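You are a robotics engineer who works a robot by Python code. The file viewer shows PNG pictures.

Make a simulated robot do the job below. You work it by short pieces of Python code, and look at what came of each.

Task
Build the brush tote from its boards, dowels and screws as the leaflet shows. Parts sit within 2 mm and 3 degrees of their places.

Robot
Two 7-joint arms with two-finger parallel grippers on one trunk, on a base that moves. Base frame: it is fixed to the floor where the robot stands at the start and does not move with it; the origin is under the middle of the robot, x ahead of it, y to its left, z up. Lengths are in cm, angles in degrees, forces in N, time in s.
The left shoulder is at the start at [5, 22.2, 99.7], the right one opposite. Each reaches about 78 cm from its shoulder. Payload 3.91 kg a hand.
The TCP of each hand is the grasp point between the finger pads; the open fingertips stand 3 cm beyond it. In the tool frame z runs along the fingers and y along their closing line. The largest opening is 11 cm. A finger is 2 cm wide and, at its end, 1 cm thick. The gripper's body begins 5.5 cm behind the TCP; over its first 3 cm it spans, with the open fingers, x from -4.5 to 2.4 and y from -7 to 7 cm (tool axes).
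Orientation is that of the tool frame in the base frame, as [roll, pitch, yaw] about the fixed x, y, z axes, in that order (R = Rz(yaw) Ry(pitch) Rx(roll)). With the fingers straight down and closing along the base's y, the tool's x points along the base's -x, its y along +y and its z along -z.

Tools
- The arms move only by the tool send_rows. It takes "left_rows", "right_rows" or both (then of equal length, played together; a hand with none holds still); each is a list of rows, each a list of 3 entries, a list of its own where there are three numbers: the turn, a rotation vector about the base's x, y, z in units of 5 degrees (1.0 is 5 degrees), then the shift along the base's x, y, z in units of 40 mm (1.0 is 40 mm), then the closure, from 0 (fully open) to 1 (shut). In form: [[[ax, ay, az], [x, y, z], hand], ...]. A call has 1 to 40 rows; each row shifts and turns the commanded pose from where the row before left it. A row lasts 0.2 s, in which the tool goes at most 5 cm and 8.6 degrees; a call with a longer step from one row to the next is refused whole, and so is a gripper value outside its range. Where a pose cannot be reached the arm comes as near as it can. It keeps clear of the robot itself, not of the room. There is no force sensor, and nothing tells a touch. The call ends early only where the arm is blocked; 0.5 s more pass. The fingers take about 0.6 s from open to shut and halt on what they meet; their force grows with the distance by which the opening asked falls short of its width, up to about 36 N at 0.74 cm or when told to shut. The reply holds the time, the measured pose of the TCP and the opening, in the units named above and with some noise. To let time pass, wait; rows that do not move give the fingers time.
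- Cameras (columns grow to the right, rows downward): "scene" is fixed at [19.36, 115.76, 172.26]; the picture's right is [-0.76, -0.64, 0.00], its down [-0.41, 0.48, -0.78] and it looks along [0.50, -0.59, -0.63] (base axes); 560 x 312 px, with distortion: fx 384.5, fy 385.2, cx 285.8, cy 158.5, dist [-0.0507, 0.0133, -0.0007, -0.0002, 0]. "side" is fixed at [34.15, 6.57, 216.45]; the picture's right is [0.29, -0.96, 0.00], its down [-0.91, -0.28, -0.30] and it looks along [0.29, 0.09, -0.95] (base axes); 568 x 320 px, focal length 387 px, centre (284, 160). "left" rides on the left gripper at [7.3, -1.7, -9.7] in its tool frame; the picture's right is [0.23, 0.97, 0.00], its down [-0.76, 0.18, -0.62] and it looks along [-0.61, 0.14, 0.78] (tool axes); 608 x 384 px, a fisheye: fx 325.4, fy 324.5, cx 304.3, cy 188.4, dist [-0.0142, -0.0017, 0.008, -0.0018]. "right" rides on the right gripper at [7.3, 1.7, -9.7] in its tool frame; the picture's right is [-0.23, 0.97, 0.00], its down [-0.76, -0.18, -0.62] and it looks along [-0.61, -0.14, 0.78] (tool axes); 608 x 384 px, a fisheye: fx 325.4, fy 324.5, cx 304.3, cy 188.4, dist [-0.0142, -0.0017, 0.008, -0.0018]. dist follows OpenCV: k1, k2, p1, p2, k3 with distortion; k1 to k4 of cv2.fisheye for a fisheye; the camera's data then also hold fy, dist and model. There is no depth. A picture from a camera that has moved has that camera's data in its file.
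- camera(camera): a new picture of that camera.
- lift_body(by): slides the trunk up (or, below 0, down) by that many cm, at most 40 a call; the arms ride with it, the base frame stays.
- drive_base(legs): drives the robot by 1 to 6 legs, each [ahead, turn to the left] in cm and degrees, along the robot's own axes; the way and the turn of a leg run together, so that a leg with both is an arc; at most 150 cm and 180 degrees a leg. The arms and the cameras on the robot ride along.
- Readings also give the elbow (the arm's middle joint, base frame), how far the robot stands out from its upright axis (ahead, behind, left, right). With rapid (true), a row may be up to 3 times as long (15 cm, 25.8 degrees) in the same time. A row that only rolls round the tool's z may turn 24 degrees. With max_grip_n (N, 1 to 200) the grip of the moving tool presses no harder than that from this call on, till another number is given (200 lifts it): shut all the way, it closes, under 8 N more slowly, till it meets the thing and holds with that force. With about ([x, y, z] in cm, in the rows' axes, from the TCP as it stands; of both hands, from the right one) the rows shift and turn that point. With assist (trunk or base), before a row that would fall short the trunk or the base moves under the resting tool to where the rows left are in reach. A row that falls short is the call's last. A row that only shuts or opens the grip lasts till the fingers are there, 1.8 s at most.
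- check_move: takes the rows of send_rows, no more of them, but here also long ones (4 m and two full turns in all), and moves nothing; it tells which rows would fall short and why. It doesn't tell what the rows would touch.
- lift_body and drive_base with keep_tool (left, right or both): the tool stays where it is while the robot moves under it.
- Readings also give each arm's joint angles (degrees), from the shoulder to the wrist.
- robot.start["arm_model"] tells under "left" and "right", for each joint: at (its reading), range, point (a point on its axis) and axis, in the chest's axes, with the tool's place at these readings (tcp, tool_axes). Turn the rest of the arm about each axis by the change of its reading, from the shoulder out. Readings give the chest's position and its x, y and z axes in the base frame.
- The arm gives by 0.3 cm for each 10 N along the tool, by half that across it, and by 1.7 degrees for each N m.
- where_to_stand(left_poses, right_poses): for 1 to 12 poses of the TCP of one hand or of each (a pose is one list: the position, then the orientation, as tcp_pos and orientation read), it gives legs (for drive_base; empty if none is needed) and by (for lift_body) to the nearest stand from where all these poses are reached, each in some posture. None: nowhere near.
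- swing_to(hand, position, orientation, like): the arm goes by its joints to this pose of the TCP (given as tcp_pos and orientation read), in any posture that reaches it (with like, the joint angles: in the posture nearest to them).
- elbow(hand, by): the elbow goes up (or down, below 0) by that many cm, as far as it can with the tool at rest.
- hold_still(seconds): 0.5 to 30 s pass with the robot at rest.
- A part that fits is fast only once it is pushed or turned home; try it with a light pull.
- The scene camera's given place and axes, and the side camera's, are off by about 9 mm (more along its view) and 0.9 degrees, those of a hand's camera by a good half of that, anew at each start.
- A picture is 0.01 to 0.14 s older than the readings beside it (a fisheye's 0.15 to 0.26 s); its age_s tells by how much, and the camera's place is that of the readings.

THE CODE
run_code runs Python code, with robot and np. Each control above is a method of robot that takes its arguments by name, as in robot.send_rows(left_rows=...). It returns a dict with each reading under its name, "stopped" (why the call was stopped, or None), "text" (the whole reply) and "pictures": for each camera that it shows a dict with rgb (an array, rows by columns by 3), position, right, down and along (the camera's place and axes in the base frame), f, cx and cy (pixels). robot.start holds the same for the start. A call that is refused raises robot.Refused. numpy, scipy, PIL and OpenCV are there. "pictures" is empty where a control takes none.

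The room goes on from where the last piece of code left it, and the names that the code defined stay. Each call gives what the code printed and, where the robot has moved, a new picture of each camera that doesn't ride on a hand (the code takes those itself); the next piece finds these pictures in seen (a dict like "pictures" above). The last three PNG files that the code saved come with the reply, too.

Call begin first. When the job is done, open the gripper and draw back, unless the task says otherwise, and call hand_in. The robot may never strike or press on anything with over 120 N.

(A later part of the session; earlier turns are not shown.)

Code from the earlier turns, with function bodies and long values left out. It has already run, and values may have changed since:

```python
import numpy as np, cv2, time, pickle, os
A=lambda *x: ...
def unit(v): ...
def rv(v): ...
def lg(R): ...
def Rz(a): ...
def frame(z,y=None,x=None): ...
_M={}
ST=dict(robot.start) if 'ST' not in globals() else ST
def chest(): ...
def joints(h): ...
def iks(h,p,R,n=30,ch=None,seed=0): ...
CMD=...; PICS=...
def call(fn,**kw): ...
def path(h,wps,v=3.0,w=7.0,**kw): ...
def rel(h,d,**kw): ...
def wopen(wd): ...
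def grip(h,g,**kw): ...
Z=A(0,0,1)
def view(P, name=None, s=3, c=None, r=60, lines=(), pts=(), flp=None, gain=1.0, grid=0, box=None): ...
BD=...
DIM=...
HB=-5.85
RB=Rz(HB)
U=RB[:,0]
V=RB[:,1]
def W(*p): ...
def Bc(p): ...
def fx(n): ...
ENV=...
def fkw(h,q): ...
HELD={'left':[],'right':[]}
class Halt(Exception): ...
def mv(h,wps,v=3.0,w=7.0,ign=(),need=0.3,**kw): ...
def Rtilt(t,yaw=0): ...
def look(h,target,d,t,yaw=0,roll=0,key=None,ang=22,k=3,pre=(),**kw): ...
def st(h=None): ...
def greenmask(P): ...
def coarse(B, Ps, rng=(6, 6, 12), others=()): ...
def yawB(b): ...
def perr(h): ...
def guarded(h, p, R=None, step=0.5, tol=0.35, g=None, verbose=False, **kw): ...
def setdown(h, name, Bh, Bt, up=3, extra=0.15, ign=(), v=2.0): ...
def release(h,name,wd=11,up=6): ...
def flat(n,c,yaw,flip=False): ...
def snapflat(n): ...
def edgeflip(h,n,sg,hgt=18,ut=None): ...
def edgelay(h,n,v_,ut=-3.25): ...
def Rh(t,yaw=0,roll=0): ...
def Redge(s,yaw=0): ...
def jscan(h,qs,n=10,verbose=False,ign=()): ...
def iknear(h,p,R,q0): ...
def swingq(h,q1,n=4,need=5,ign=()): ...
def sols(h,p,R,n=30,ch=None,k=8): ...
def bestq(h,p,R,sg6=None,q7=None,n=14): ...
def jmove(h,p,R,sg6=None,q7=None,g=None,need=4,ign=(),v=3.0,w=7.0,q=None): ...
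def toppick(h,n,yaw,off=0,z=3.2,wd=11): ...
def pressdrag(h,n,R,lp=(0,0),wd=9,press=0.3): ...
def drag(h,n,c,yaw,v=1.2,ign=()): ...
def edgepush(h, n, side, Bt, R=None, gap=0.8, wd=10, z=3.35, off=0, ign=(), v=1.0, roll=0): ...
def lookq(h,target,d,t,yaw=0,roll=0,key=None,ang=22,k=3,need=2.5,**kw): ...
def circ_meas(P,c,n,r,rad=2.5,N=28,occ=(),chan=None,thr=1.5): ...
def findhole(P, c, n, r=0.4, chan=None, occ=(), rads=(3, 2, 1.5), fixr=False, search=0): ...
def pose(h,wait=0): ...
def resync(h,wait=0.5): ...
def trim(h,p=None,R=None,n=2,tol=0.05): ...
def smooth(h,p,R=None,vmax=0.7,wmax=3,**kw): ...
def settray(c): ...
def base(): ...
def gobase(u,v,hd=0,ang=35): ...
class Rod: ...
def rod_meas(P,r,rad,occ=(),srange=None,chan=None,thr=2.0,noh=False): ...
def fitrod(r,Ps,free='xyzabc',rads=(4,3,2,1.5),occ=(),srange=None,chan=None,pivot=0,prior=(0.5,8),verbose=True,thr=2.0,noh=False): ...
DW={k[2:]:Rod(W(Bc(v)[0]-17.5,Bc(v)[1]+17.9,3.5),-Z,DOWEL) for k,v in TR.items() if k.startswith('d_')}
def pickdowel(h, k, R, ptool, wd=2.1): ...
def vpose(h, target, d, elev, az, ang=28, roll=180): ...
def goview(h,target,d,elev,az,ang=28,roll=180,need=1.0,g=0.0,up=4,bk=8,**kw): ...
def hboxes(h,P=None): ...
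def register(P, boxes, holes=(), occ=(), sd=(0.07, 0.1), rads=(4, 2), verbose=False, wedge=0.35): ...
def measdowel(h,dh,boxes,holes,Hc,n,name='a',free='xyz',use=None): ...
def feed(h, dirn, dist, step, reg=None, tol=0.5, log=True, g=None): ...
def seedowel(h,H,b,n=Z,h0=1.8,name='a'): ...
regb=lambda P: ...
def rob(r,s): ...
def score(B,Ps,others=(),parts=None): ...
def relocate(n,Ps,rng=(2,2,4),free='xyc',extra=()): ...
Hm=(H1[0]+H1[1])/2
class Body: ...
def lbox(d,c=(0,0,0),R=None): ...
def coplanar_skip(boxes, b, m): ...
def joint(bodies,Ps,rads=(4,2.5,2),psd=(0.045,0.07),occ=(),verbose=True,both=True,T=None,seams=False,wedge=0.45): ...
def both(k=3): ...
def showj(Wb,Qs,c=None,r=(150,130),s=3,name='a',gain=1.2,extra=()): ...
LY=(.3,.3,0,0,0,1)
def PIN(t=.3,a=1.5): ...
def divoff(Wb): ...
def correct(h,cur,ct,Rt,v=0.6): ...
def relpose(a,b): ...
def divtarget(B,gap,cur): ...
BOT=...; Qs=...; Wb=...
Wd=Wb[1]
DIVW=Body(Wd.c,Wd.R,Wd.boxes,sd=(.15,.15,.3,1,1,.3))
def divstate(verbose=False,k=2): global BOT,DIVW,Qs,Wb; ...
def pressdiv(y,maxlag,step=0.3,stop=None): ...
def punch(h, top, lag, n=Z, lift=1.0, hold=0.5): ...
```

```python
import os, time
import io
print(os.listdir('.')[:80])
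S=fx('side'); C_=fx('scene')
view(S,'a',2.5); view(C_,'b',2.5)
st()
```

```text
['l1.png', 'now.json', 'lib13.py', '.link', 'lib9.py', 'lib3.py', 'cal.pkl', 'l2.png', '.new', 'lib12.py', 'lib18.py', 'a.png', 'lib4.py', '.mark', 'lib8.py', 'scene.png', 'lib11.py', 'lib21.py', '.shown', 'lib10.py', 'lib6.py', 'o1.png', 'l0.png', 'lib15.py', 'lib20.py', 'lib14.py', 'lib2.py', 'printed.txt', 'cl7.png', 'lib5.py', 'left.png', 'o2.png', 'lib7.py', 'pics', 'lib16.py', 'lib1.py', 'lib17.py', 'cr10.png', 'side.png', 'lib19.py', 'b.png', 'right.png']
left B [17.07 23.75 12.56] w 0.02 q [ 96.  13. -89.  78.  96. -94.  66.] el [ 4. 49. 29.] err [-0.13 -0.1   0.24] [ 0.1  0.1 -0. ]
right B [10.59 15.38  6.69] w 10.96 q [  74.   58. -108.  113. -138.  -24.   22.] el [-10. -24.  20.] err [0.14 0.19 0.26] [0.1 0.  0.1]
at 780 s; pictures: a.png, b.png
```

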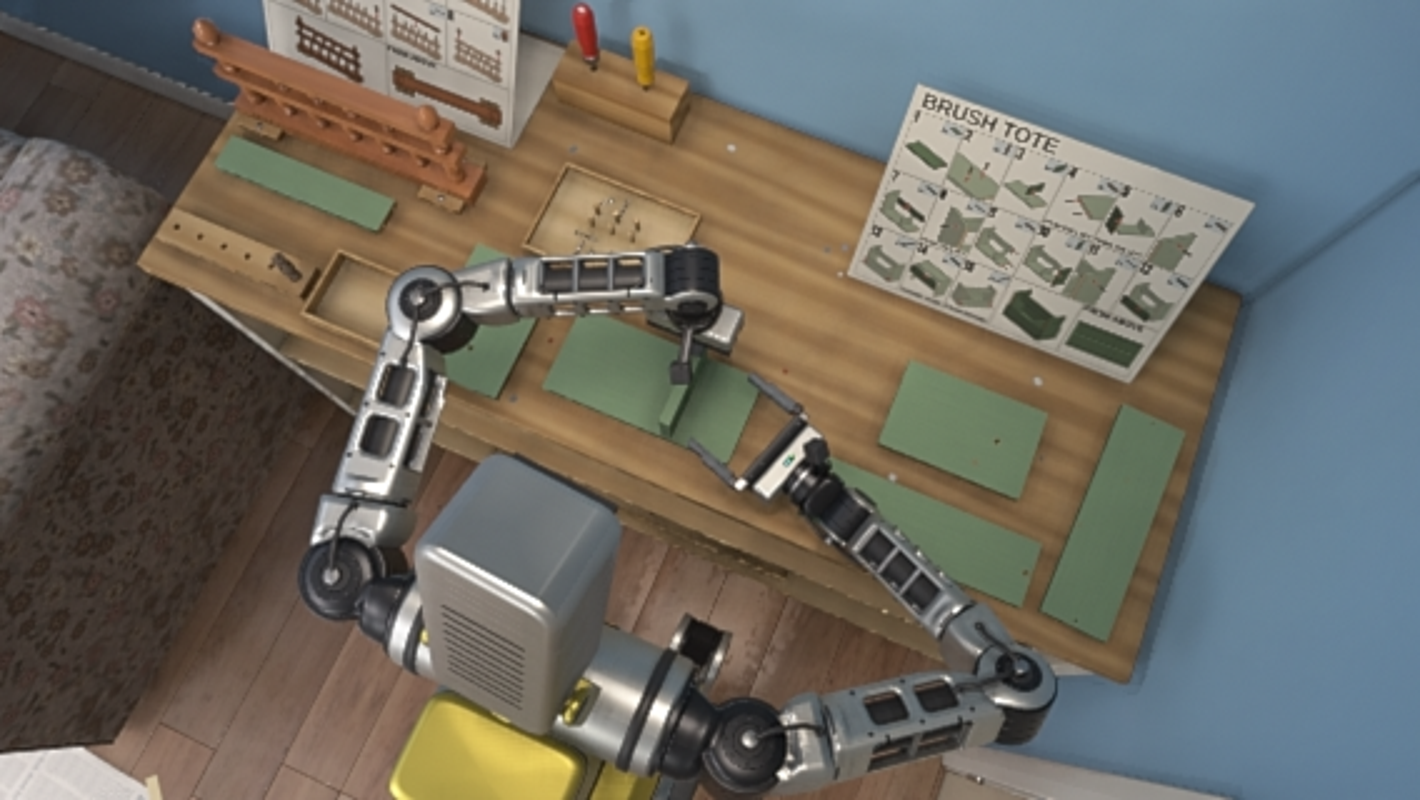

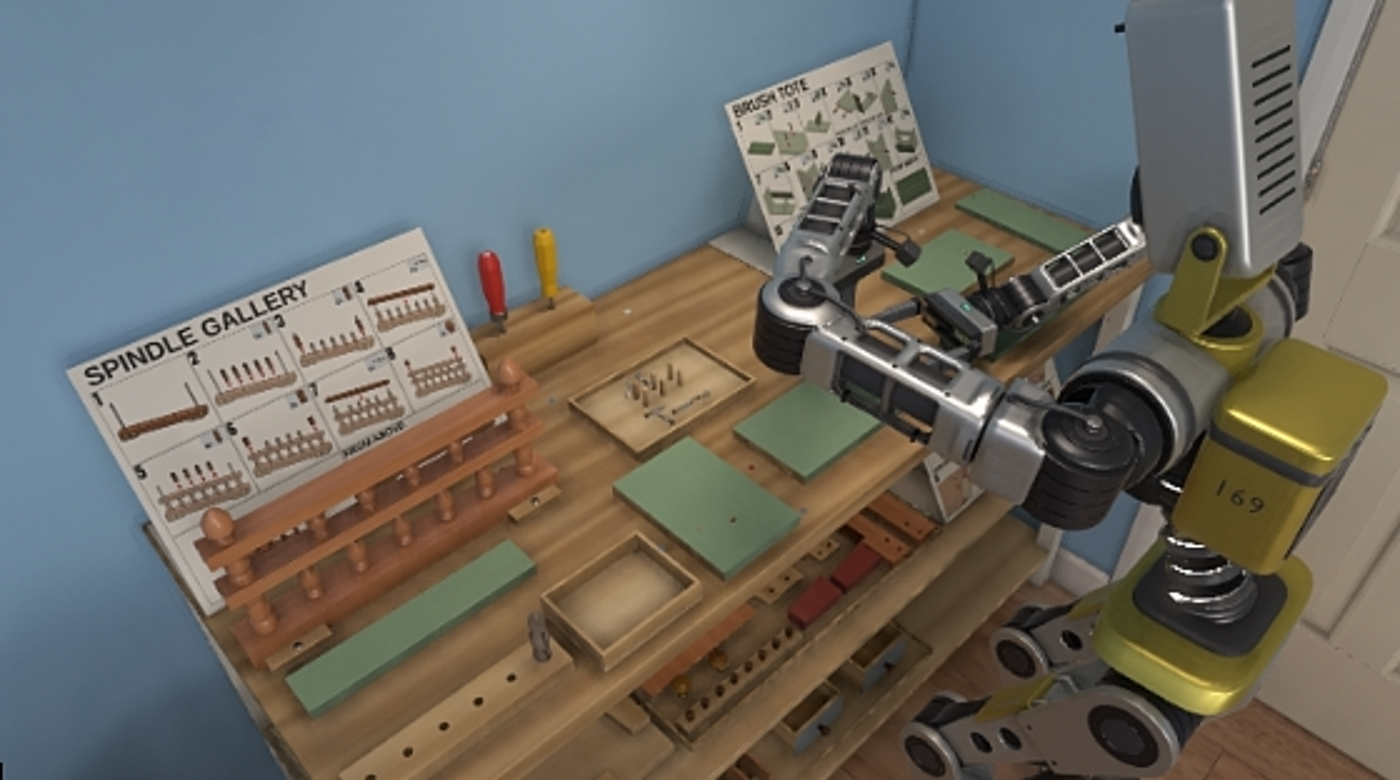

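```python
print(DIM); print(DW); print(BOT.c,Bc(BOT.c),BOT.R,BOT.boxes,BOT.holes,BOT.rods,BOT.sd); print(DIVW.boxes, DIVW.sd); print(list(BD),list(ENV)); print({h:_M[h]['rng'].tolist() for h in _M}); print(list(PICS))
```

```text
{'bottom': (28, 13, 1.6), 'endA': (20, 13, 1.6), 'endB': (20, 13, 1.6), 'sideA': (31, 9, 1.2), 'sideB': (31, 9, 1.2), 'div': (12.6, 6.4, 1.6), 'handle': (28, 5.5, 1.6)}
{'L1': Rod(c=[91.83 43.56 89.5 ], a=[-0. -0. -1.]), 'L2': Rod(c=[93.85 43.35 89.5 ], a=[-0. -0. -1.]), 'M2': Rod(c=[91.5  40.35 89.5 ], a=[-0. -0. -1.]), 'M3': Rod(c=[93.52 40.14 89.5 ], a=[-0. -0. -1.]), 'R2': Rod(c=[91.17 37.13 89.5 ], a=[-0. -0. -1.]), 'R3': Rod(c=[93.19 36.93 89.5 ], a=[-0. -0. -1.])}
[70.94 27.22 86.8 ] [12.63 28.66  0.8 ] [[-0.11  0.99  0.  ]
 [-0.99 -0.11 -0.  ]
 [ 0.   -0.    1.  ]] [Box(c=[0. 0. 0.], rv=[0. 0. 0.], d=[28.  13.   1.6])] [] [(Rod(c=[4.81 3.5  2.67], a=[-0. -0. -1.]), (0, 1.8)), (Rod(c=[ 4.81 -3.5   2.67], a=[-0. -0. -1.]), (0, 1.8))] [0.3 0.3 0.  0.  0.  1. ]
[Box(c=[0. 0. 0.], rv=[0. 0. 0.], d=[12.6  6.4  1.6])] [0.15 0.15 0.3  1.   1.   0.3 ]
['bottom', 'endA', 'endB', 'sideA', 'sideB', 'div', 'handle'] ['table', 'under', 'wall', 'wallR', 'stand', 'drivers', 'leaf', 'gallery', 'galfeet', 'leaf2', 'tray2', 'rack', 'spindle', 'tray', 'dowels']
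{'left': [[-66.0, 170.0], [-23.0, 147.0], [-147.0, 147.0], [2.0, 144.0], [-164.0, 164.0], [-115.0, 115.0], [-172.0, 172.0]], 'right': [[-66.0, 170.0], [-23.0, 147.0], [-147.0, 147.0], [2.0, 144.0], [-164.0, 164.0], [-115.0, 115.0], [-172.0, 172.0]]}
['lf0', 'lf_-13.5_-7.5', 'lf_-1_-7.5', 'lf_12_-7.5', 'lf_12_3', 'lf_-1.5_3', 'lf_-14_3', 'lf_-14_12', 'lf_-1.5_12', 'lf_12_12', 'cr0', 'cr1', 'cr2', 'cr7', 'cr6', 'cr12', 'cr3', 'cr5', 'cr8', 'cr9', 'cr11', 'cr10', 'cl0', 'cl1', 'cl2', 'cl8', 'cl7', 'cl4', 'cl11', 'cl3', 'cl10', 'sd1', 'tray1', 'tray2', 'tray3', 'b1', 'b2', 'b4', 'b5', 'b6', 'b7', 'b8', 'hand1', 'h1', 'h2', 'g1', 'g2', 'g3', 'kl0', 'kl1', 'kl2', 'kl3', 'kl4', 'kl5', 'kl6', 'kl7', 'kl9', 'kr0', 'kr1', 'kr2', 'kr3', 'kr4', 'kr5', 'kr6', 'kr7', 'kr8', 'kr9', 'tr4']
at 780 s; pictures: none, as the robot has not moved
```

```python
g1,g2,l,a=divstate(); print('start %.2f %.2f'%(g1,g2),l.round(2),a.round(1))
gap=(g1+g2)/2
for i in range(4):
    d1=punch('left',BOT.pt((4.81,-4.5,0.8+6.4+gap)),2.7)
    d2=punch('left',BOT.pt((4.81,4.5,0.8+6.4+gap)),2.7)
    g1,g2,l,a=divstate(); print('depths %.2f %.2f gaps far %.2f near %.2f'%(d1,d2,g1,g2),l.round(2),a.round(1),Bc(BOT.c).round(2))
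    gap=max(0,min(gap,(g1+g2)/2))
    if max(g1,g2)<0.03: break
showj(Wb,Qs,c=BOT.pt((4.81,0,2)),r=(150,110),s=3)
```

```text
start 0.25 0.28 [4.74 0.01 4.26] [-0.3  0.3 -0.3]
depths 0.09 0.02 gaps far 0.16 near 0.18 [4.76 0.01 4.17] [-0.2  0.2 -0.3] [12.63 28.69  0.8 ]
depths 0.01 0.02 gaps far 0.11 near 0.12 [ 4.75 -0.    4.12] [-0.1  0.2 -0.3] [12.7  28.67  0.8 ]
depths 0.11 0.06 gaps far 0.07 near 0.09 [4.77 0.01 4.08] [-0.2  0.4 -0.2] [12.66 28.69  0.8 ]
depths 0.06 0.04 gaps far -0.00 near 0.01 [4.77 0.   4.  ] [-0.1  0.3 -0.3] [12.7  28.69  0.8 ]
at 819 s; pictures: scene, side, a.png
```

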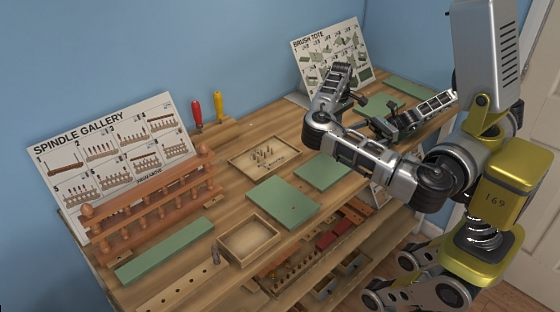

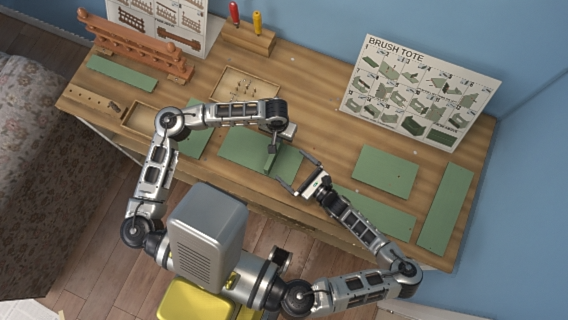

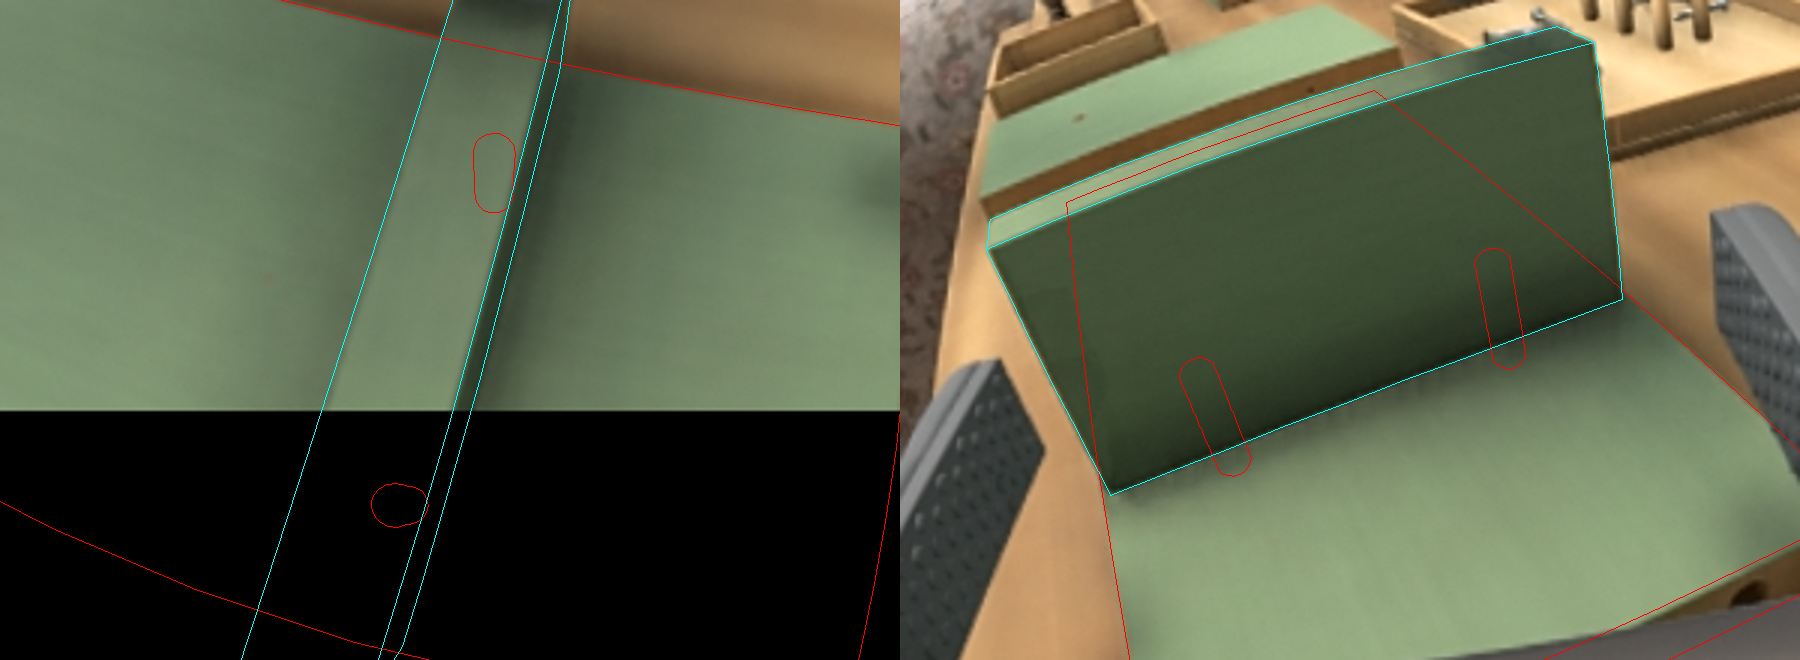

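```python
for i in range(2):
    d1=punch('left',BOT.pt((4.81,-4.5,0.8+6.4)),2.6)
    d2=punch('left',BOT.pt((4.81,4.5,0.8+6.4)),2.6)
    g1,g2,l,a=divstate(); print('depths %.2f %.2f gaps far %.2f near %.2f'%(d1,d2,g1,g2),l.round(2),a.round(1),Bc(BOT.c).round(2))
view(Qs[1],'a',3,flp=1,gain=1.5)
```

```text
depths 0.02 0.05 gaps far -0.04 near -0.03 [4.77 0.   3.96] [-0.1  0.3 -0.3] [12.67 28.7   0.8 ]
depths 0.01 0.06 gaps far -0.06 near -0.06 [ 4.75 -0.01  3.94] [-0.   0.4 -0.3] [12.69 28.65  0.8 ]
at 837 s; pictures: scene, side, a.png
```

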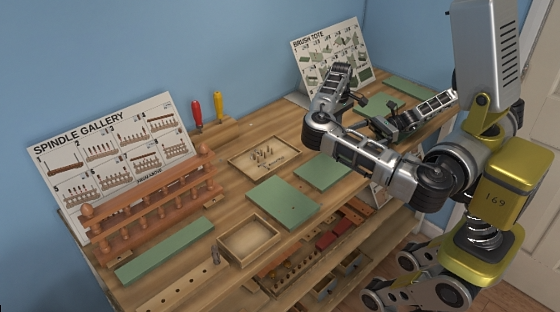

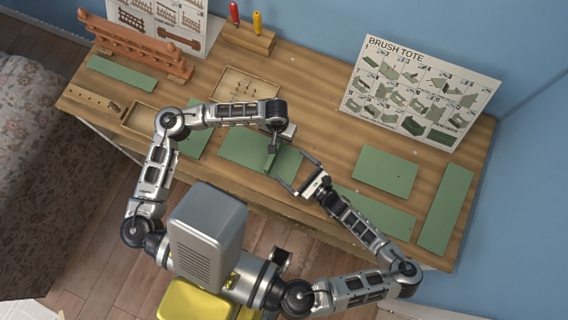

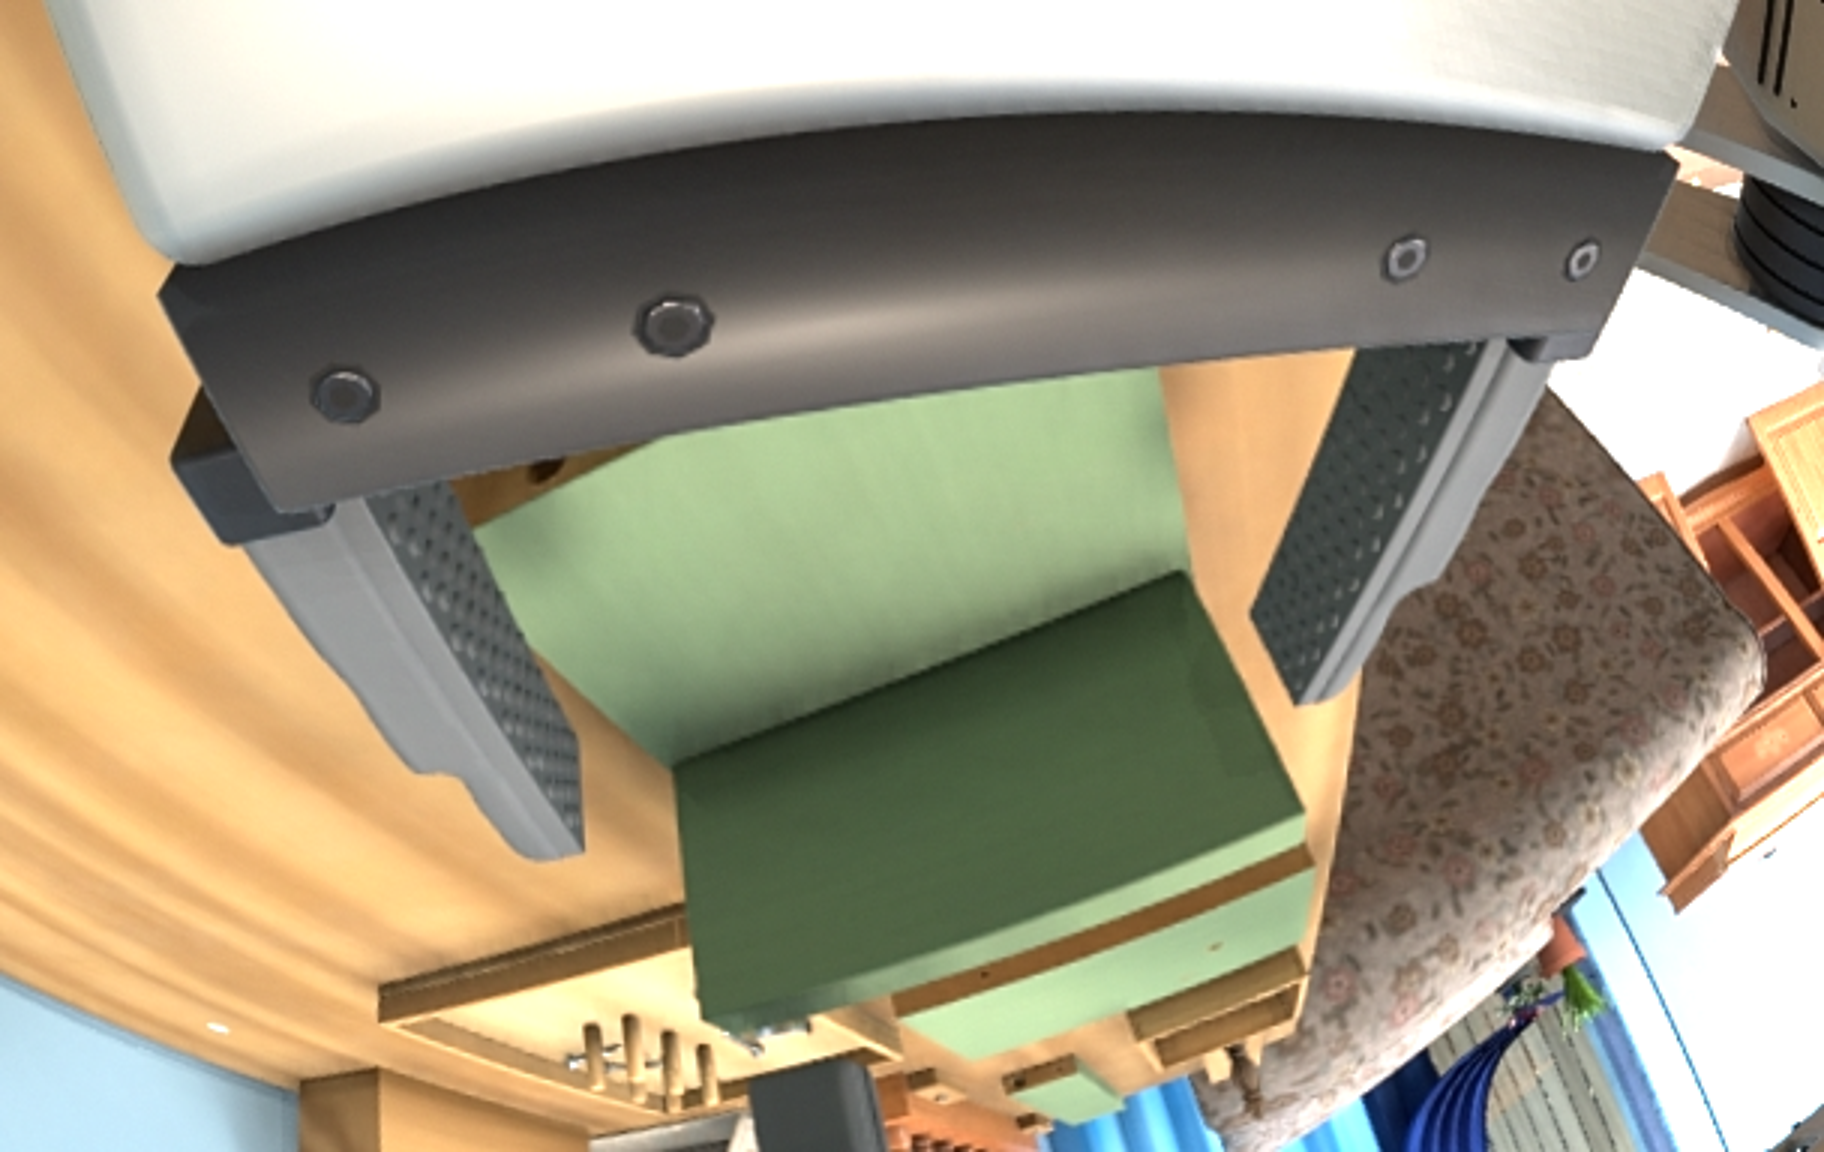

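```python
for i in range(3):
    d1=punch('left',BOT.pt((4.81,-4.5,0.8+6.35)),2.6)
    d2=punch('left',BOT.pt((4.81,4.5,0.8+6.35)),2.6)
    g1,g2,l,a=divstate(k=3); print('depths %.2f %.2f gaps far %.2f near %.2f'%(d1,d2,g1,g2),l.round(2),a.round(1),Bc(BOT.c).round(2))
view(Qs[1],'a',6,c=BOT.pt((5.6,0,1.5)),r=(130,70),gain=1.5)
```

```text
depths -0.07 -0.03 gaps far -0.07 near -0.07 [ 4.76 -0.    3.93] [ 0.   0.3 -0.4] [12.66 28.68  0.8 ]
depths 0.01 -0.04 gaps far -0.05 near -0.05 [ 4.77 -0.    3.95] [ 0.   0.4 -0.4] [12.73 28.72  0.8 ]
depths -0.03 -0.05 gaps far -0.06 near -0.06 [ 4.75 -0.01  3.94] [ 0.   0.4 -0.4] [12.68 28.59  0.8 ]
at 865 s; pictures: scene, side, a.png
```

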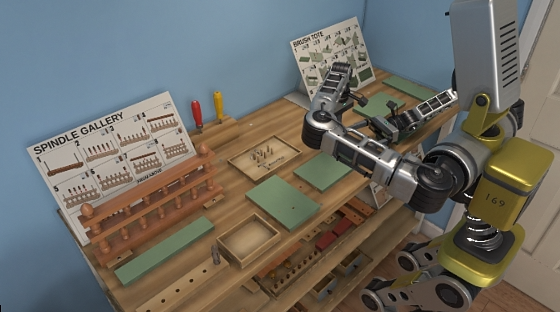

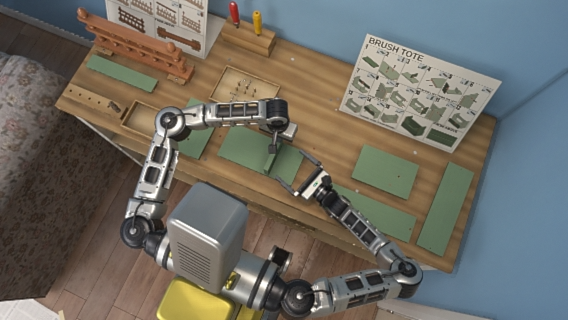

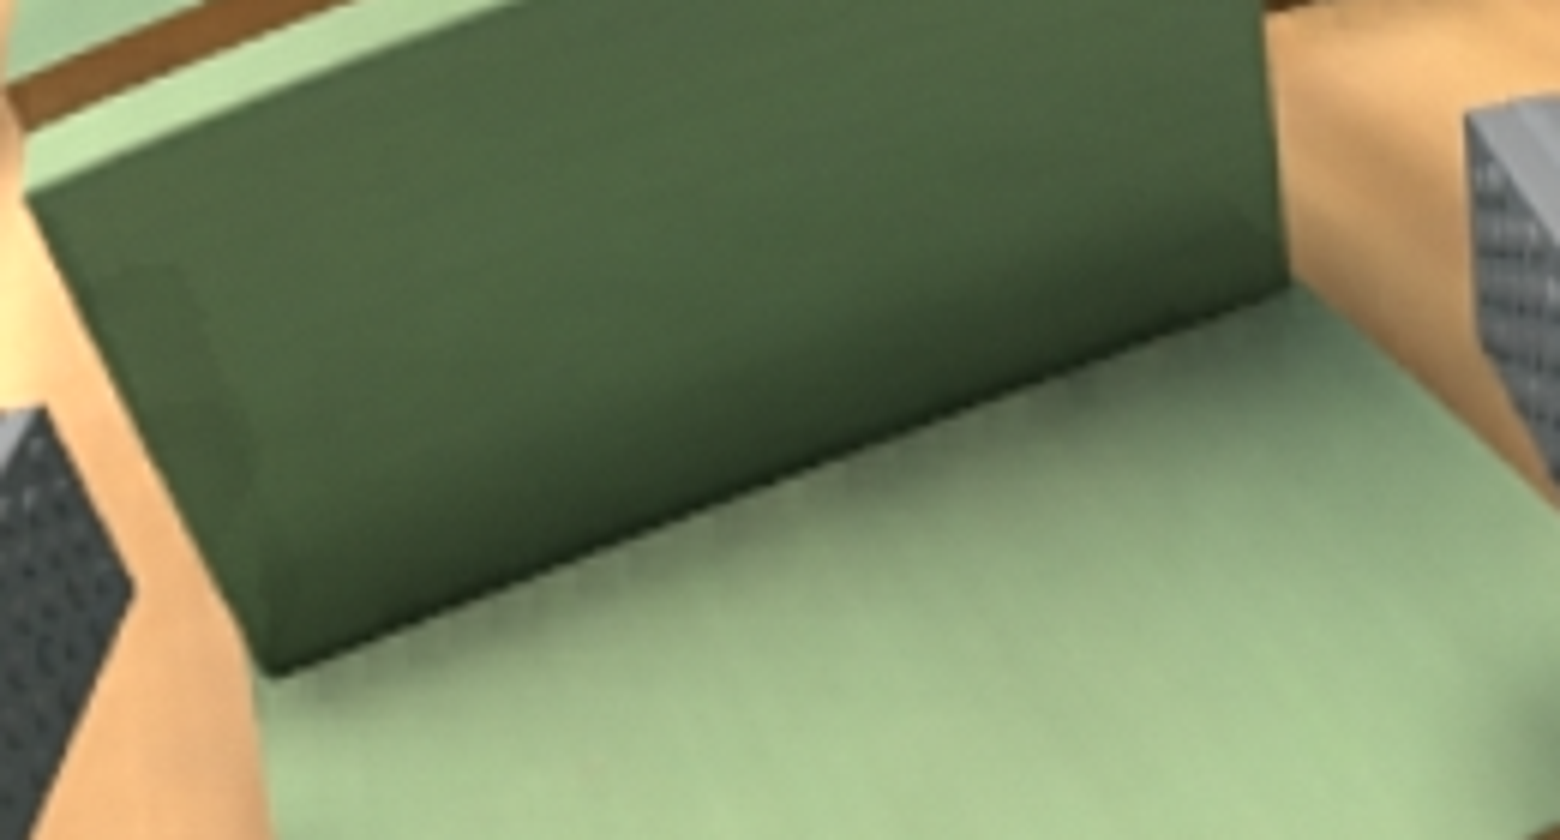

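```python
rel('left',(0,0,8))
DIM['div']=(12.6,6.35,1.6)
BD['bottom']=BOT.wb()[0]; BD['div']=DIVW.wb()[0]
print(ST['trunk travel left (down, up)'],Bc(chest()[0]),ST['stands out'])
c,C=chest()
print('shoulders',[Bc(fkw(h,joints(h))[2][1]).round(1) for h in('left','right')])
for dz in (0,10,20):
  for (u,v,w) in [(15,30,35),(15,30,46),(15,30,52),(22,30,48),(8,30,48)]:
    L=[x for x in iks('left',W(u,v,w),Rh(0,0,0),14,(c+A(0,0,dz),C)) if x[1][1]<120]
    print(dz,(u,v,w),[(int(m),q.round(0).astype(int).tolist()) for m,q,e in L[:2]])
```

```text
[-35.9, 12.4] [-30.76  22.11  25.42] [52.8, 29.3, 32.4, 53.3]
shoulders [array([-25.7,  44.3,  25.4]), array([-25.8,  -0.1,  25.4])]
0 (15, 30, 35) [(16, [142, 11, -123, 64, -37, 99, -138]), (15, [141, 11, -120, 64, -39, 100, -136])]
0 (15, 30, 46) []
0 (15, 30, 52) []
0 (22, 30, 48) []
0 (8, 30, 48) []
10 (15, 30, 35) [(22, [137, 16, -124, 81, -43, 83, -131]), (12, [114, 22, -89, 81, -69, 103, -118])]
10 (15, 30, 46) [(14, [143, 10, -123, 62, -36, 100, -139]), (13, [141, 11, -120, 62, -39, 101, -137])]
10 (15, 30, 52) [(5, [147, 0, -136, 43, -24, 110, -149]), (2, [142, 4, -120, 43, 143, -113, 36])]
10 (22, 30, 48) []
10 (8, 30, 48) [(14, [150, 16, -118, 77, -34, 100, -129]), (9, [142, 19, -104, 77, -43, 106, -122])]
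20 (15, 30, 35) [(18, [100, 25, -87, 91, 99, -97, 66]), (17, [130, 16, -130, 91, -49, 69, -127])]
20 (15, 30, 46) [(23, [137, 15, -124, 80, -43, 85, -132]), (11, [116, 22, -90, 80, -68, 103, -119])]
20 (15, 30, 52) [(20, [140, 13, -121, 70, -40, 95, -135]), (16, [134, 16, -111, 70, -48, 99, -130])]
20 (22, 30, 48) [(19, [128, 6, -123, 52, -45, 95, -143]), (19, [128, 7, -122, 52, -45, 95, -143])]
20 (8, 30, 48) [(22, [147, 20, -123, 95, -38, 83, -125]), (8, [117, 27, -82, 95, -64, 106, -106])]
at 866 s; pictures: scene, side
```

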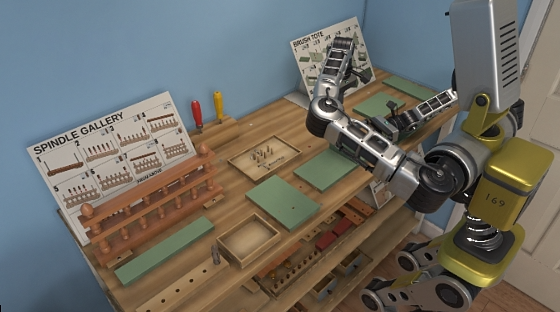

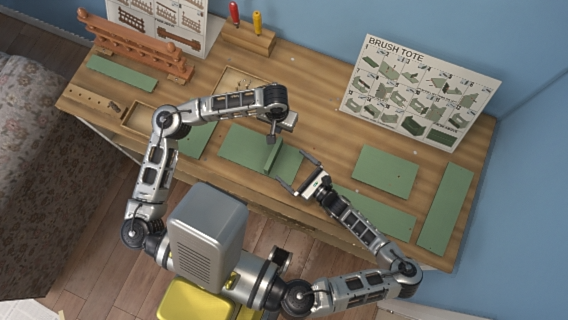

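```python
mv('left',[(W(18,50,18),Rh(0,0,0),wopen(2.1))]); st()
pg=BOT.pt((4.81,0,0.8+3.5)); Rg=frame(-Z,y=-BOT.R[:,0])
print(Bc(pg),(Rg.T@RB).round(2))
for nm,p,R in [('grasp',pg,Rg),('up90',W(13,26,9.2),frame(V,y=Z)),('up60',W(11,26,9.2),frame(Rz(HB+60)@A(1,0,0),y=Z)),('s5',W(19,24,22),frame(U,y=-Z)),('s5b',W(19,28,22),frame(Rz(20)@U,y=-Z))]:
    print(nm); sols('right',p,R,20,k=5)
```

```text
left B [18.01 49.84 18.16] w 2.08 q [ 102.   49.  -86.   86.   97. -103.   38.] el [-5. 65. 30.] err [ 0.01 -0.16  0.16] [-0.   0.2  0.1]
right B [10.72 15.36  6.61] w 10.96 q [  73.   58. -108.  113. -138.  -24.   22.] el [ -9. -24.  20.] err [0.28 0.17 0.18] [0.1 0.  0.1]
[12.65 23.78  5.1 ] [[-1.  0.  0.]
 [ 0.  1.  0.]
 [ 0.  0. -1.]]
grasp
   13 [  75.    9.  -75.   86. -106.  102. -106.] [ 3. -3. 19.]
   11 [  73.    8.  -72.   86.   72. -104.   73.] [ 3. -3. 18.]
   8 [ 123.   -6. -138.   86.  -41.   51. -121.] [-0.  4. 41.]
   4 [  67.    6.  -64.   86. -116.  110. -109.] [ 2. -1. 15.]
   3 [  65.    5.  -62.   86. -119.  112. -110.] [ 1. -1. 14.]
up90
   36 [ 27.  14. -29.  94. 104. -61.  23.] [-11.  -6.   1.]
   19 [  93.   29. -127.   94.   50.   43.  121.] [  1. -13.  26.]
   19 [ 49.  33. -65.  94. 144. -38.   3.] [ -6. -15.  10.]
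   16 [  21.   -5.   -9.   94.  -96.   82. -155.] [-14.   3.  -1.]
   15 [  26.   12.  -27.   94.  -78.   63. -156.] [-11.  -6.   0.]
up60
   26 [ 32.  35. -60. 118.  19. -12. 116.] [-12. -16.   5.]
   26 [ 38.  37. -66. 118.  -3. -12. 142.] [-10. -17.   7.]
   26 [  6.   8. -26. 118.  60. -40.  49.] [-21.  -4.  -3.]
   26 [  79.   37. -114.  118.  121.   34.   41.] [ -2. -17.  21.]
   26 [   5.    6.  -24.  118. -120.   42. -133.] [-22.  -2.  -3.]
s5
   26 [ 47.   3. -60. 113. -35. -86. -35.] [-3. -0.  6.]
   10 [ 28. -12. -44. 113. -47. -70. -55.] [-11.   7.   1.]
   7 [ 119.    1. -123.  113. -157.   95. -141.] [ 1.  1. 39.]
   6 [ 24. -16. -41. 113. -49. -66. -59.] [-13.   9.   1.]
   5 [ 23. -17. -40. 113. -50. -64. -60.] [-14.  10.   1.]
s5b
   29 [ 60.  14. -70. 115. -16. -72. -23.] [-0. -6. 12.]
   29 [ 62.  15. -72. 115. -15. -73. -21.] [ 0. -6. 13.]
   20 [ 34.  -3. -46. 115. -23. -62. -56.] [-8.  3.  2.]
   19 [ 33.  -4. -45. 115. -23. -61. -57.] [-9.  3.  2.]
   16 [ 125.    1. -131.  115.   11.  -76.   48.] [-1.  1. 42.]
at 868 s; pictures: scene, side
```

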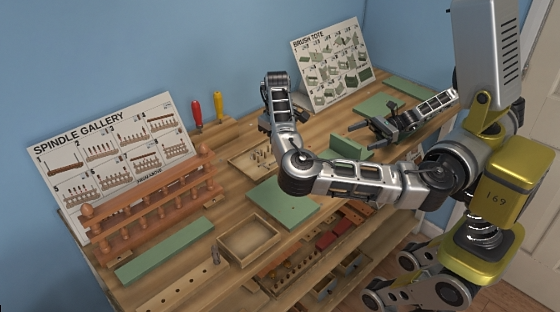

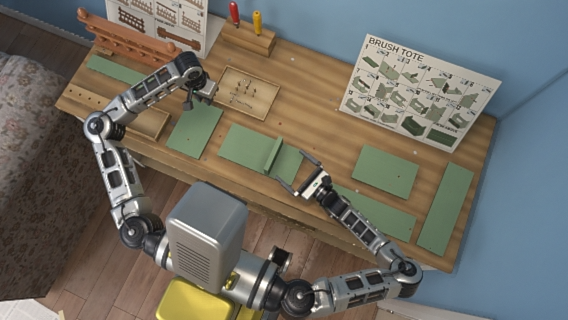

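```python
mv('right',[(CMD['right'][0]+A(0,0,10)-V*3,None,wopen(6))])
jmove('right',pg+A(0,0,9),Rg,sg6=1,g=wopen(6),need=2); st('right')
PL,PR=both()
ASM=Body(BOT.c,BOT.R,[lbox((28,13,1.6)),lbox((1.6,12.6,6.35),(4.8,0,0.8+3.175))],sd=LY)
(ASM,),Wb,Qs=joint([ASM],[PL,PR]); showj(Wb,Qs,c=None,s=1.5); print(Bc(ASM.c),yawB(ASM))
```

```text
right B [12.84 23.83 14.14] w 5.94 q [ 120.    6. -115.   84.  -57.   74. -112.] el [ 0. -1. 40.] err [0.18 0.05 0.04] [ 0.1  0.1 -0.1]
  body 0 d [-0.    0.04  0.    0.    0.   -0.01] sd [0.04 0.04 0.   0.   0.   0.07] n [69, 161]
  pics [array([-0.02, -0.03, -0.03,  0.01,  0.03,  0.01]), array([ 0.02,  0.03, -0.02, -0.02, -0.01, -0.03])] score 86
[12.67 28.64  0.8 ] -90.28804005903652
at 876 s; pictures: scene, side, a.png
```

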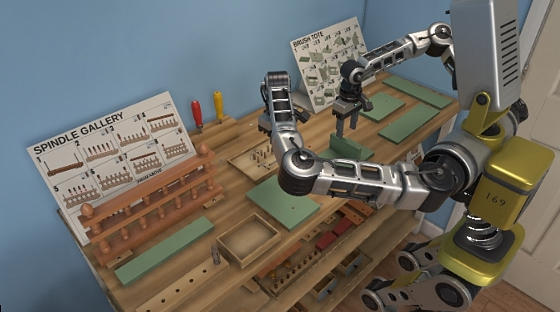

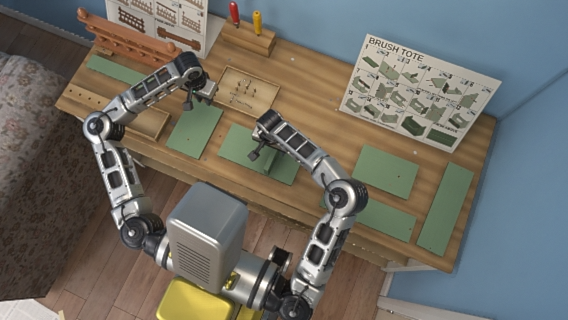

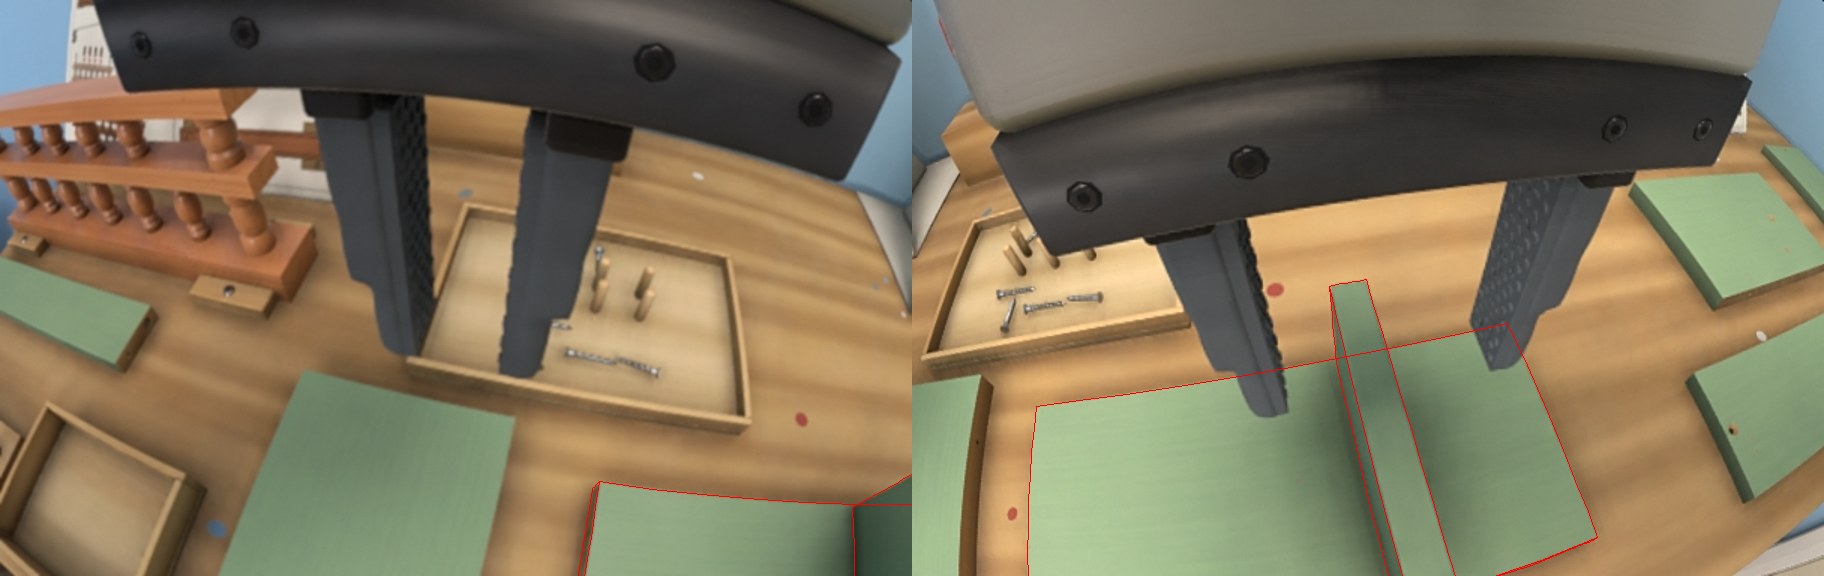

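```python
src='''
def setasm(b,hand=None):
    # ASM in the world; with hand: it rides with that hand from now on
    global ASM,AH
    ASM=b
    for n,bx in zip(ANAMES,b.wb()): BD[n]=bx
def holdasm(h,T=None,sd=None):
    global AH
    p,R=pose(h) if T is None else T
    AH=Body(R.T@(ASM.c-p),R.T@ASM.R,ASM.boxes,ASM.rods,ASM.holes,PIN(.15,1) if sd is None else sd,h); HELD[h]=[(n,b) for n,b in zip(ANAMES,AH.wb())]
def syncasm(T=None):
    h=AH.hand; HELD[h]=[(n,b) for n,b in zip(ANAMES,AH.wb())]; setasm(AH.world({h:CMD[h] if T is None else T}))
def toolfor(Bh,c,R):
    Rt=R@Bh.R.T; return A(c)-Rt@Bh.c,Rt
def Tframe(x,z): 
    x=unit(x); z=unit(z); return np.array([x,np.cross(z,x),z]).T
def az(a): return Rz(HB+a)@A(1,0,0)
'''
open('lib22.py','w').write(src); exec(src)
ANAMES=['bottom','div']; setasm(ASM)
pg=ASM.pt((4.8,0,0.8+3.5)); Rg=frame(-Z,y=-ASM.R[:,0])
mv('right',[(pg+A(0,0,6.5),Rg,wopen(4.5))]); trim('right',n=1)
guarded('right',pg,step=1.5,verbose=True); trim('right',n=1)
grip('right',1.0); print(ST['right_grip_width']); holdasm('right'); print(AH.c,lg(AH.R@np.round(AH.R).T))
rel('right',(0,0,3),v=1); PL,PR=both(); (AH,),Wb,Qs=joint([AH],[PL,PR]); showj(Wb,Qs,c=None,s=1.5); print(AH.c,lg(AH.R@np.round(AH.R).T)); st('right')
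```

```text
near: fing/div 1.6@0
  lag [0.17, -0.12, 0.05, -0.1, 0.0]
1.58
[-0.07  4.86  4.27] [ 0.08 -0.17 -0.1 ]
  body 0 d [-0.04 -0.03 -0.07 -0.02  0.21 -0.03] sd [0.01 0.01 0.01 0.04 0.1  0.06] n [69, 124]
  pics [array([ 0.01,  0.  , -0.01,  0.01, -0.  ,  0.01]), array([-0.01, -0.  ,  0.01, -0.  , -0.  , -0.  ])] score 69
[-0.11  4.83  4.19] [ 0.06  0.03 -0.12]
right B [12.65 23.73  7.94] w 1.58 q [ 114.    5. -119.   87.  -62.   68. -110.] el [ 2. -1. 37.] err [ 0.   -0.1  -0.16] [ 0.1  0.3 -0.2]
at 885 s; pictures: scene, side, a.png
```

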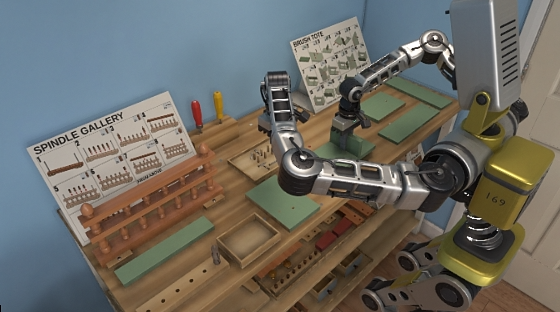

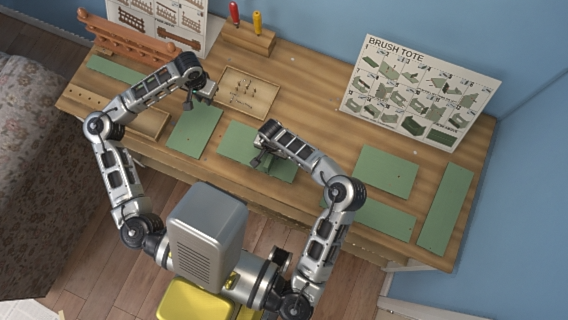

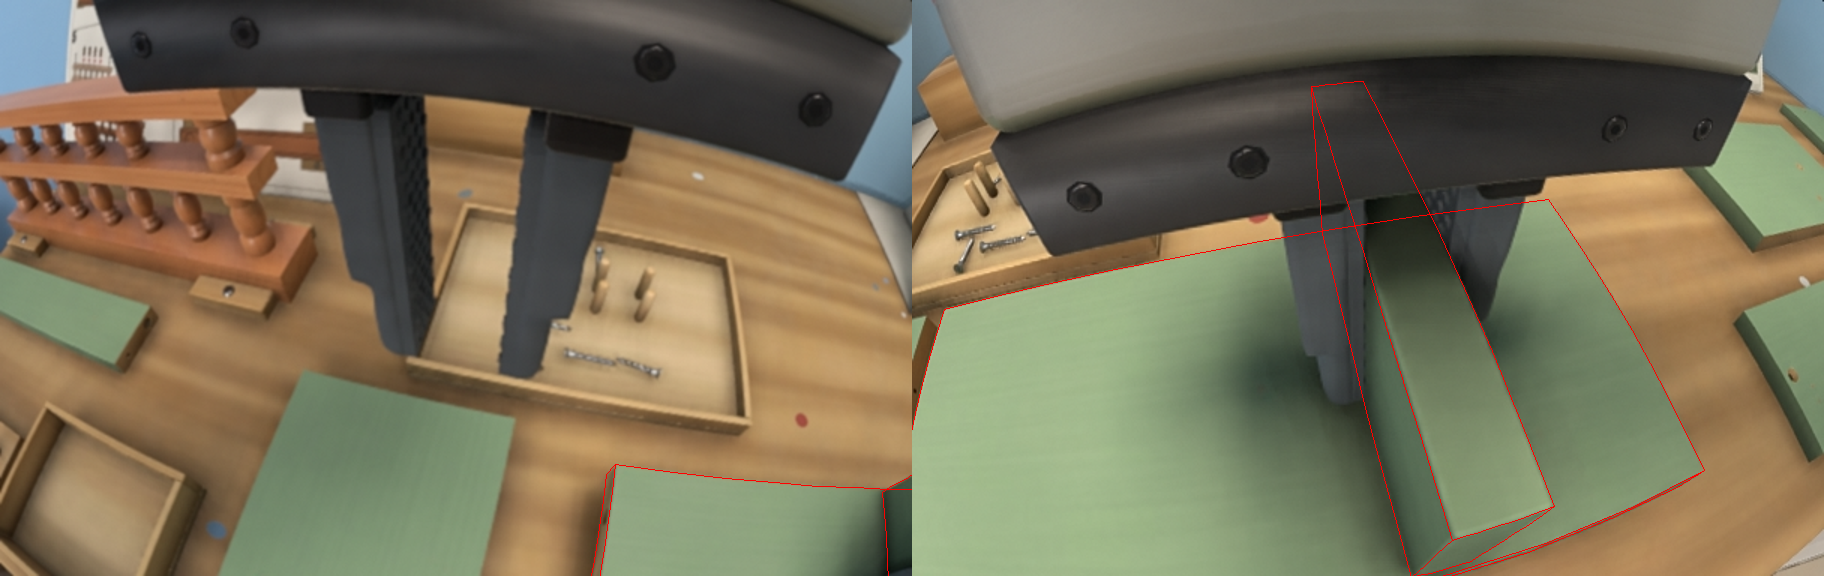

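```python
syncasm()
mv('left',[(W(16,60,20),Rh(0,0,0))])
Rt=Tframe(-Z,-az(80)); ct=W(11,33,14.0)
p,R=toolfor(AH,ct,Rt); print(Bc(p),(R.T@RB).round(2))
p0,R0=CMD['right']; Rm=rv(lg(R@R0.T)*0.5)@R0
wps=[(p0+A(0,0,7),None),(p+A(0,0,8)-V*3,Rm),(p+A(0,0,5),R),(p+A(0,0,1.5),R,None,1.5)]
mv('right',wps,v=2.5,w=5,need=0.5); st('right'); syncasm()
```

```text
[10.15 28.9   9.16] [[-0.98  0.17  0.  ]
 [ 0.   -0.    1.  ]
 [ 0.17  0.98  0.  ]]
  near: held:bottom/table 1.5@3
right B [10.1  28.98 10.58] w 1.58 q [  45.   33.  -66.  109.  -60.   17. -154.] el [ -7. -15.   8.] err [-0.05  0.08 -0.08] [ 0.4  0.2 -0.1]
at 892 s; pictures: scene, side
```

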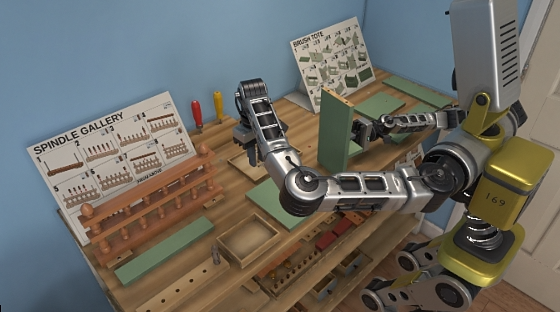

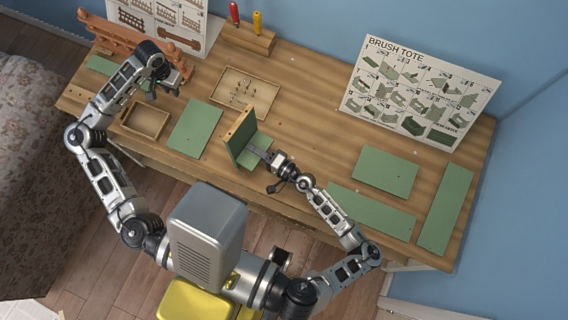

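```python
AH.sd=A(PIN(.15,1)); PL,PR=both(); (AH,),Wb,Qs=joint([AH],[PR]); showj(Wb,Qs,c=None,s=1.5); print(AH.c,lg(AH.R@np.round(AH.R).T))
p,R=toolfor(AH,ct,Rt); trim('right',p+A(0,0,0.8),R)
for i in range(5):
    rel('right',(0,0,-0.2),v=0.5); q,Rq=pose('right',0.5); print((Bc(q)-Bc(CMD['right'][0])).round(2),Bc(q)[2].round(2),(lg(Rq@R.T)@RB).round(2))
syncasm(pose('right')); print(Bc(ASM.c),(lg(ASM.R@Rt.T)@RB).round(2))
for t in(0,10):
  for y in(4.5,-4.5):
    print(t,y); sols('left',ASM.pt((-14-6.5,y,0)),Rh(t,-10,0),20,k=3)
for k in('L1','L2'): print(k); sols('left',DW[k].c+A(0,0,1.6),Rh(10,0,0),20,k=3)
```

```text
body 0 d [-0.01 -0.06  0.04 -0.16 -0.02 -0.11] sd [0.01 0.01 0.01 0.04 0.1  0.07] n [123]
  pics [array([-0.,  0., -0.,  0.,  0., -0.])] score 46
[-0.12  4.77  4.23] [-0.1   0.02 -0.23]
[ 0.03  0.01 -0.09] 9.75 [-0.17 -0.22 -0.06]
[-0.    0.04 -0.06] 9.58 [-0.18 -0.28 -0.02]
[ 0.09 -0.09 -0.03] 9.41 [-0.15 -0.21 -0.05]
[ 0.11  0.02 -0.01] 9.23 [ 0.09 -0.12  0.02]
[ 0.11 -0.02  0.13] 9.16 [ 0.38 -0.22  0.02]
[11.09 32.95 13.96] [ 0.38 -0.22  0.02]
0 4.5
   16 [ 140.   15. -121.   67.  -41.   99. -148.] [-6. 50. 48.]
   14 [ 137.   16. -115.   67.  -45.  101. -145.] [-5. 51. 47.]
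   6 [ 128.   19.  -98.   67.  -58.  108. -139.] [-3. 52. 43.]
0 -4.5
   17 [ 147.   28. -113.   91.  -41.   98. -134.] [-10.  56.  48.]
   17 [ 146.   28. -112.   91.  -42.   98. -133.] [-10.  57.  48.]
   4 [ 128.   31.  -86.   91.  125. -111.   58.] [-5. 58. 42.]
10 4.5
   25 [ 143.   20. -118.   77.  -48.   89. -142.] [-8. 53. 48.]
   25 [ 142.   20. -117.   77.  -49.   90. -142.] [-8. 53. 48.]
   4 [ 118.   23.  -78.   77.  104. -111.   49.] [-1. 54. 39.]
10 -4.5
   16 [ 154.   30. -117.   99.  -44.   88. -133.] [-13.  58.  49.]
   16 [ 138.   34.  -96.   99.  -56.   99. -123.] [-8. 59. 45.]
   4 [ 122.   33.  -75.   99.  -65.  111. -116.] [-4. 59. 40.]
L1
   36 [ 88.  29. -91.  53.  86. -79.  24.] [ 1. 57. 25.]
   21 [ 72.  24. -52.  53.  54. -93.  19.] [ 1. 55. 18.]
   14 [ 101.   26. -120.   53.  -70.   67. -157.] [ 2. 56. 30.]
L2
   36 [ 88.  23. -90.  41.  86. -79.  18.] [ 2. 54. 25.]
   24 [ 76.  19. -52.  41.  53. -90.  14.] [ 2. 52. 20.]
   13 [ 72. -10.  38.  41. -38. -94. -16.] [ 3. 40. 18.]
at 900 s; pictures: scene, side, a.png
```

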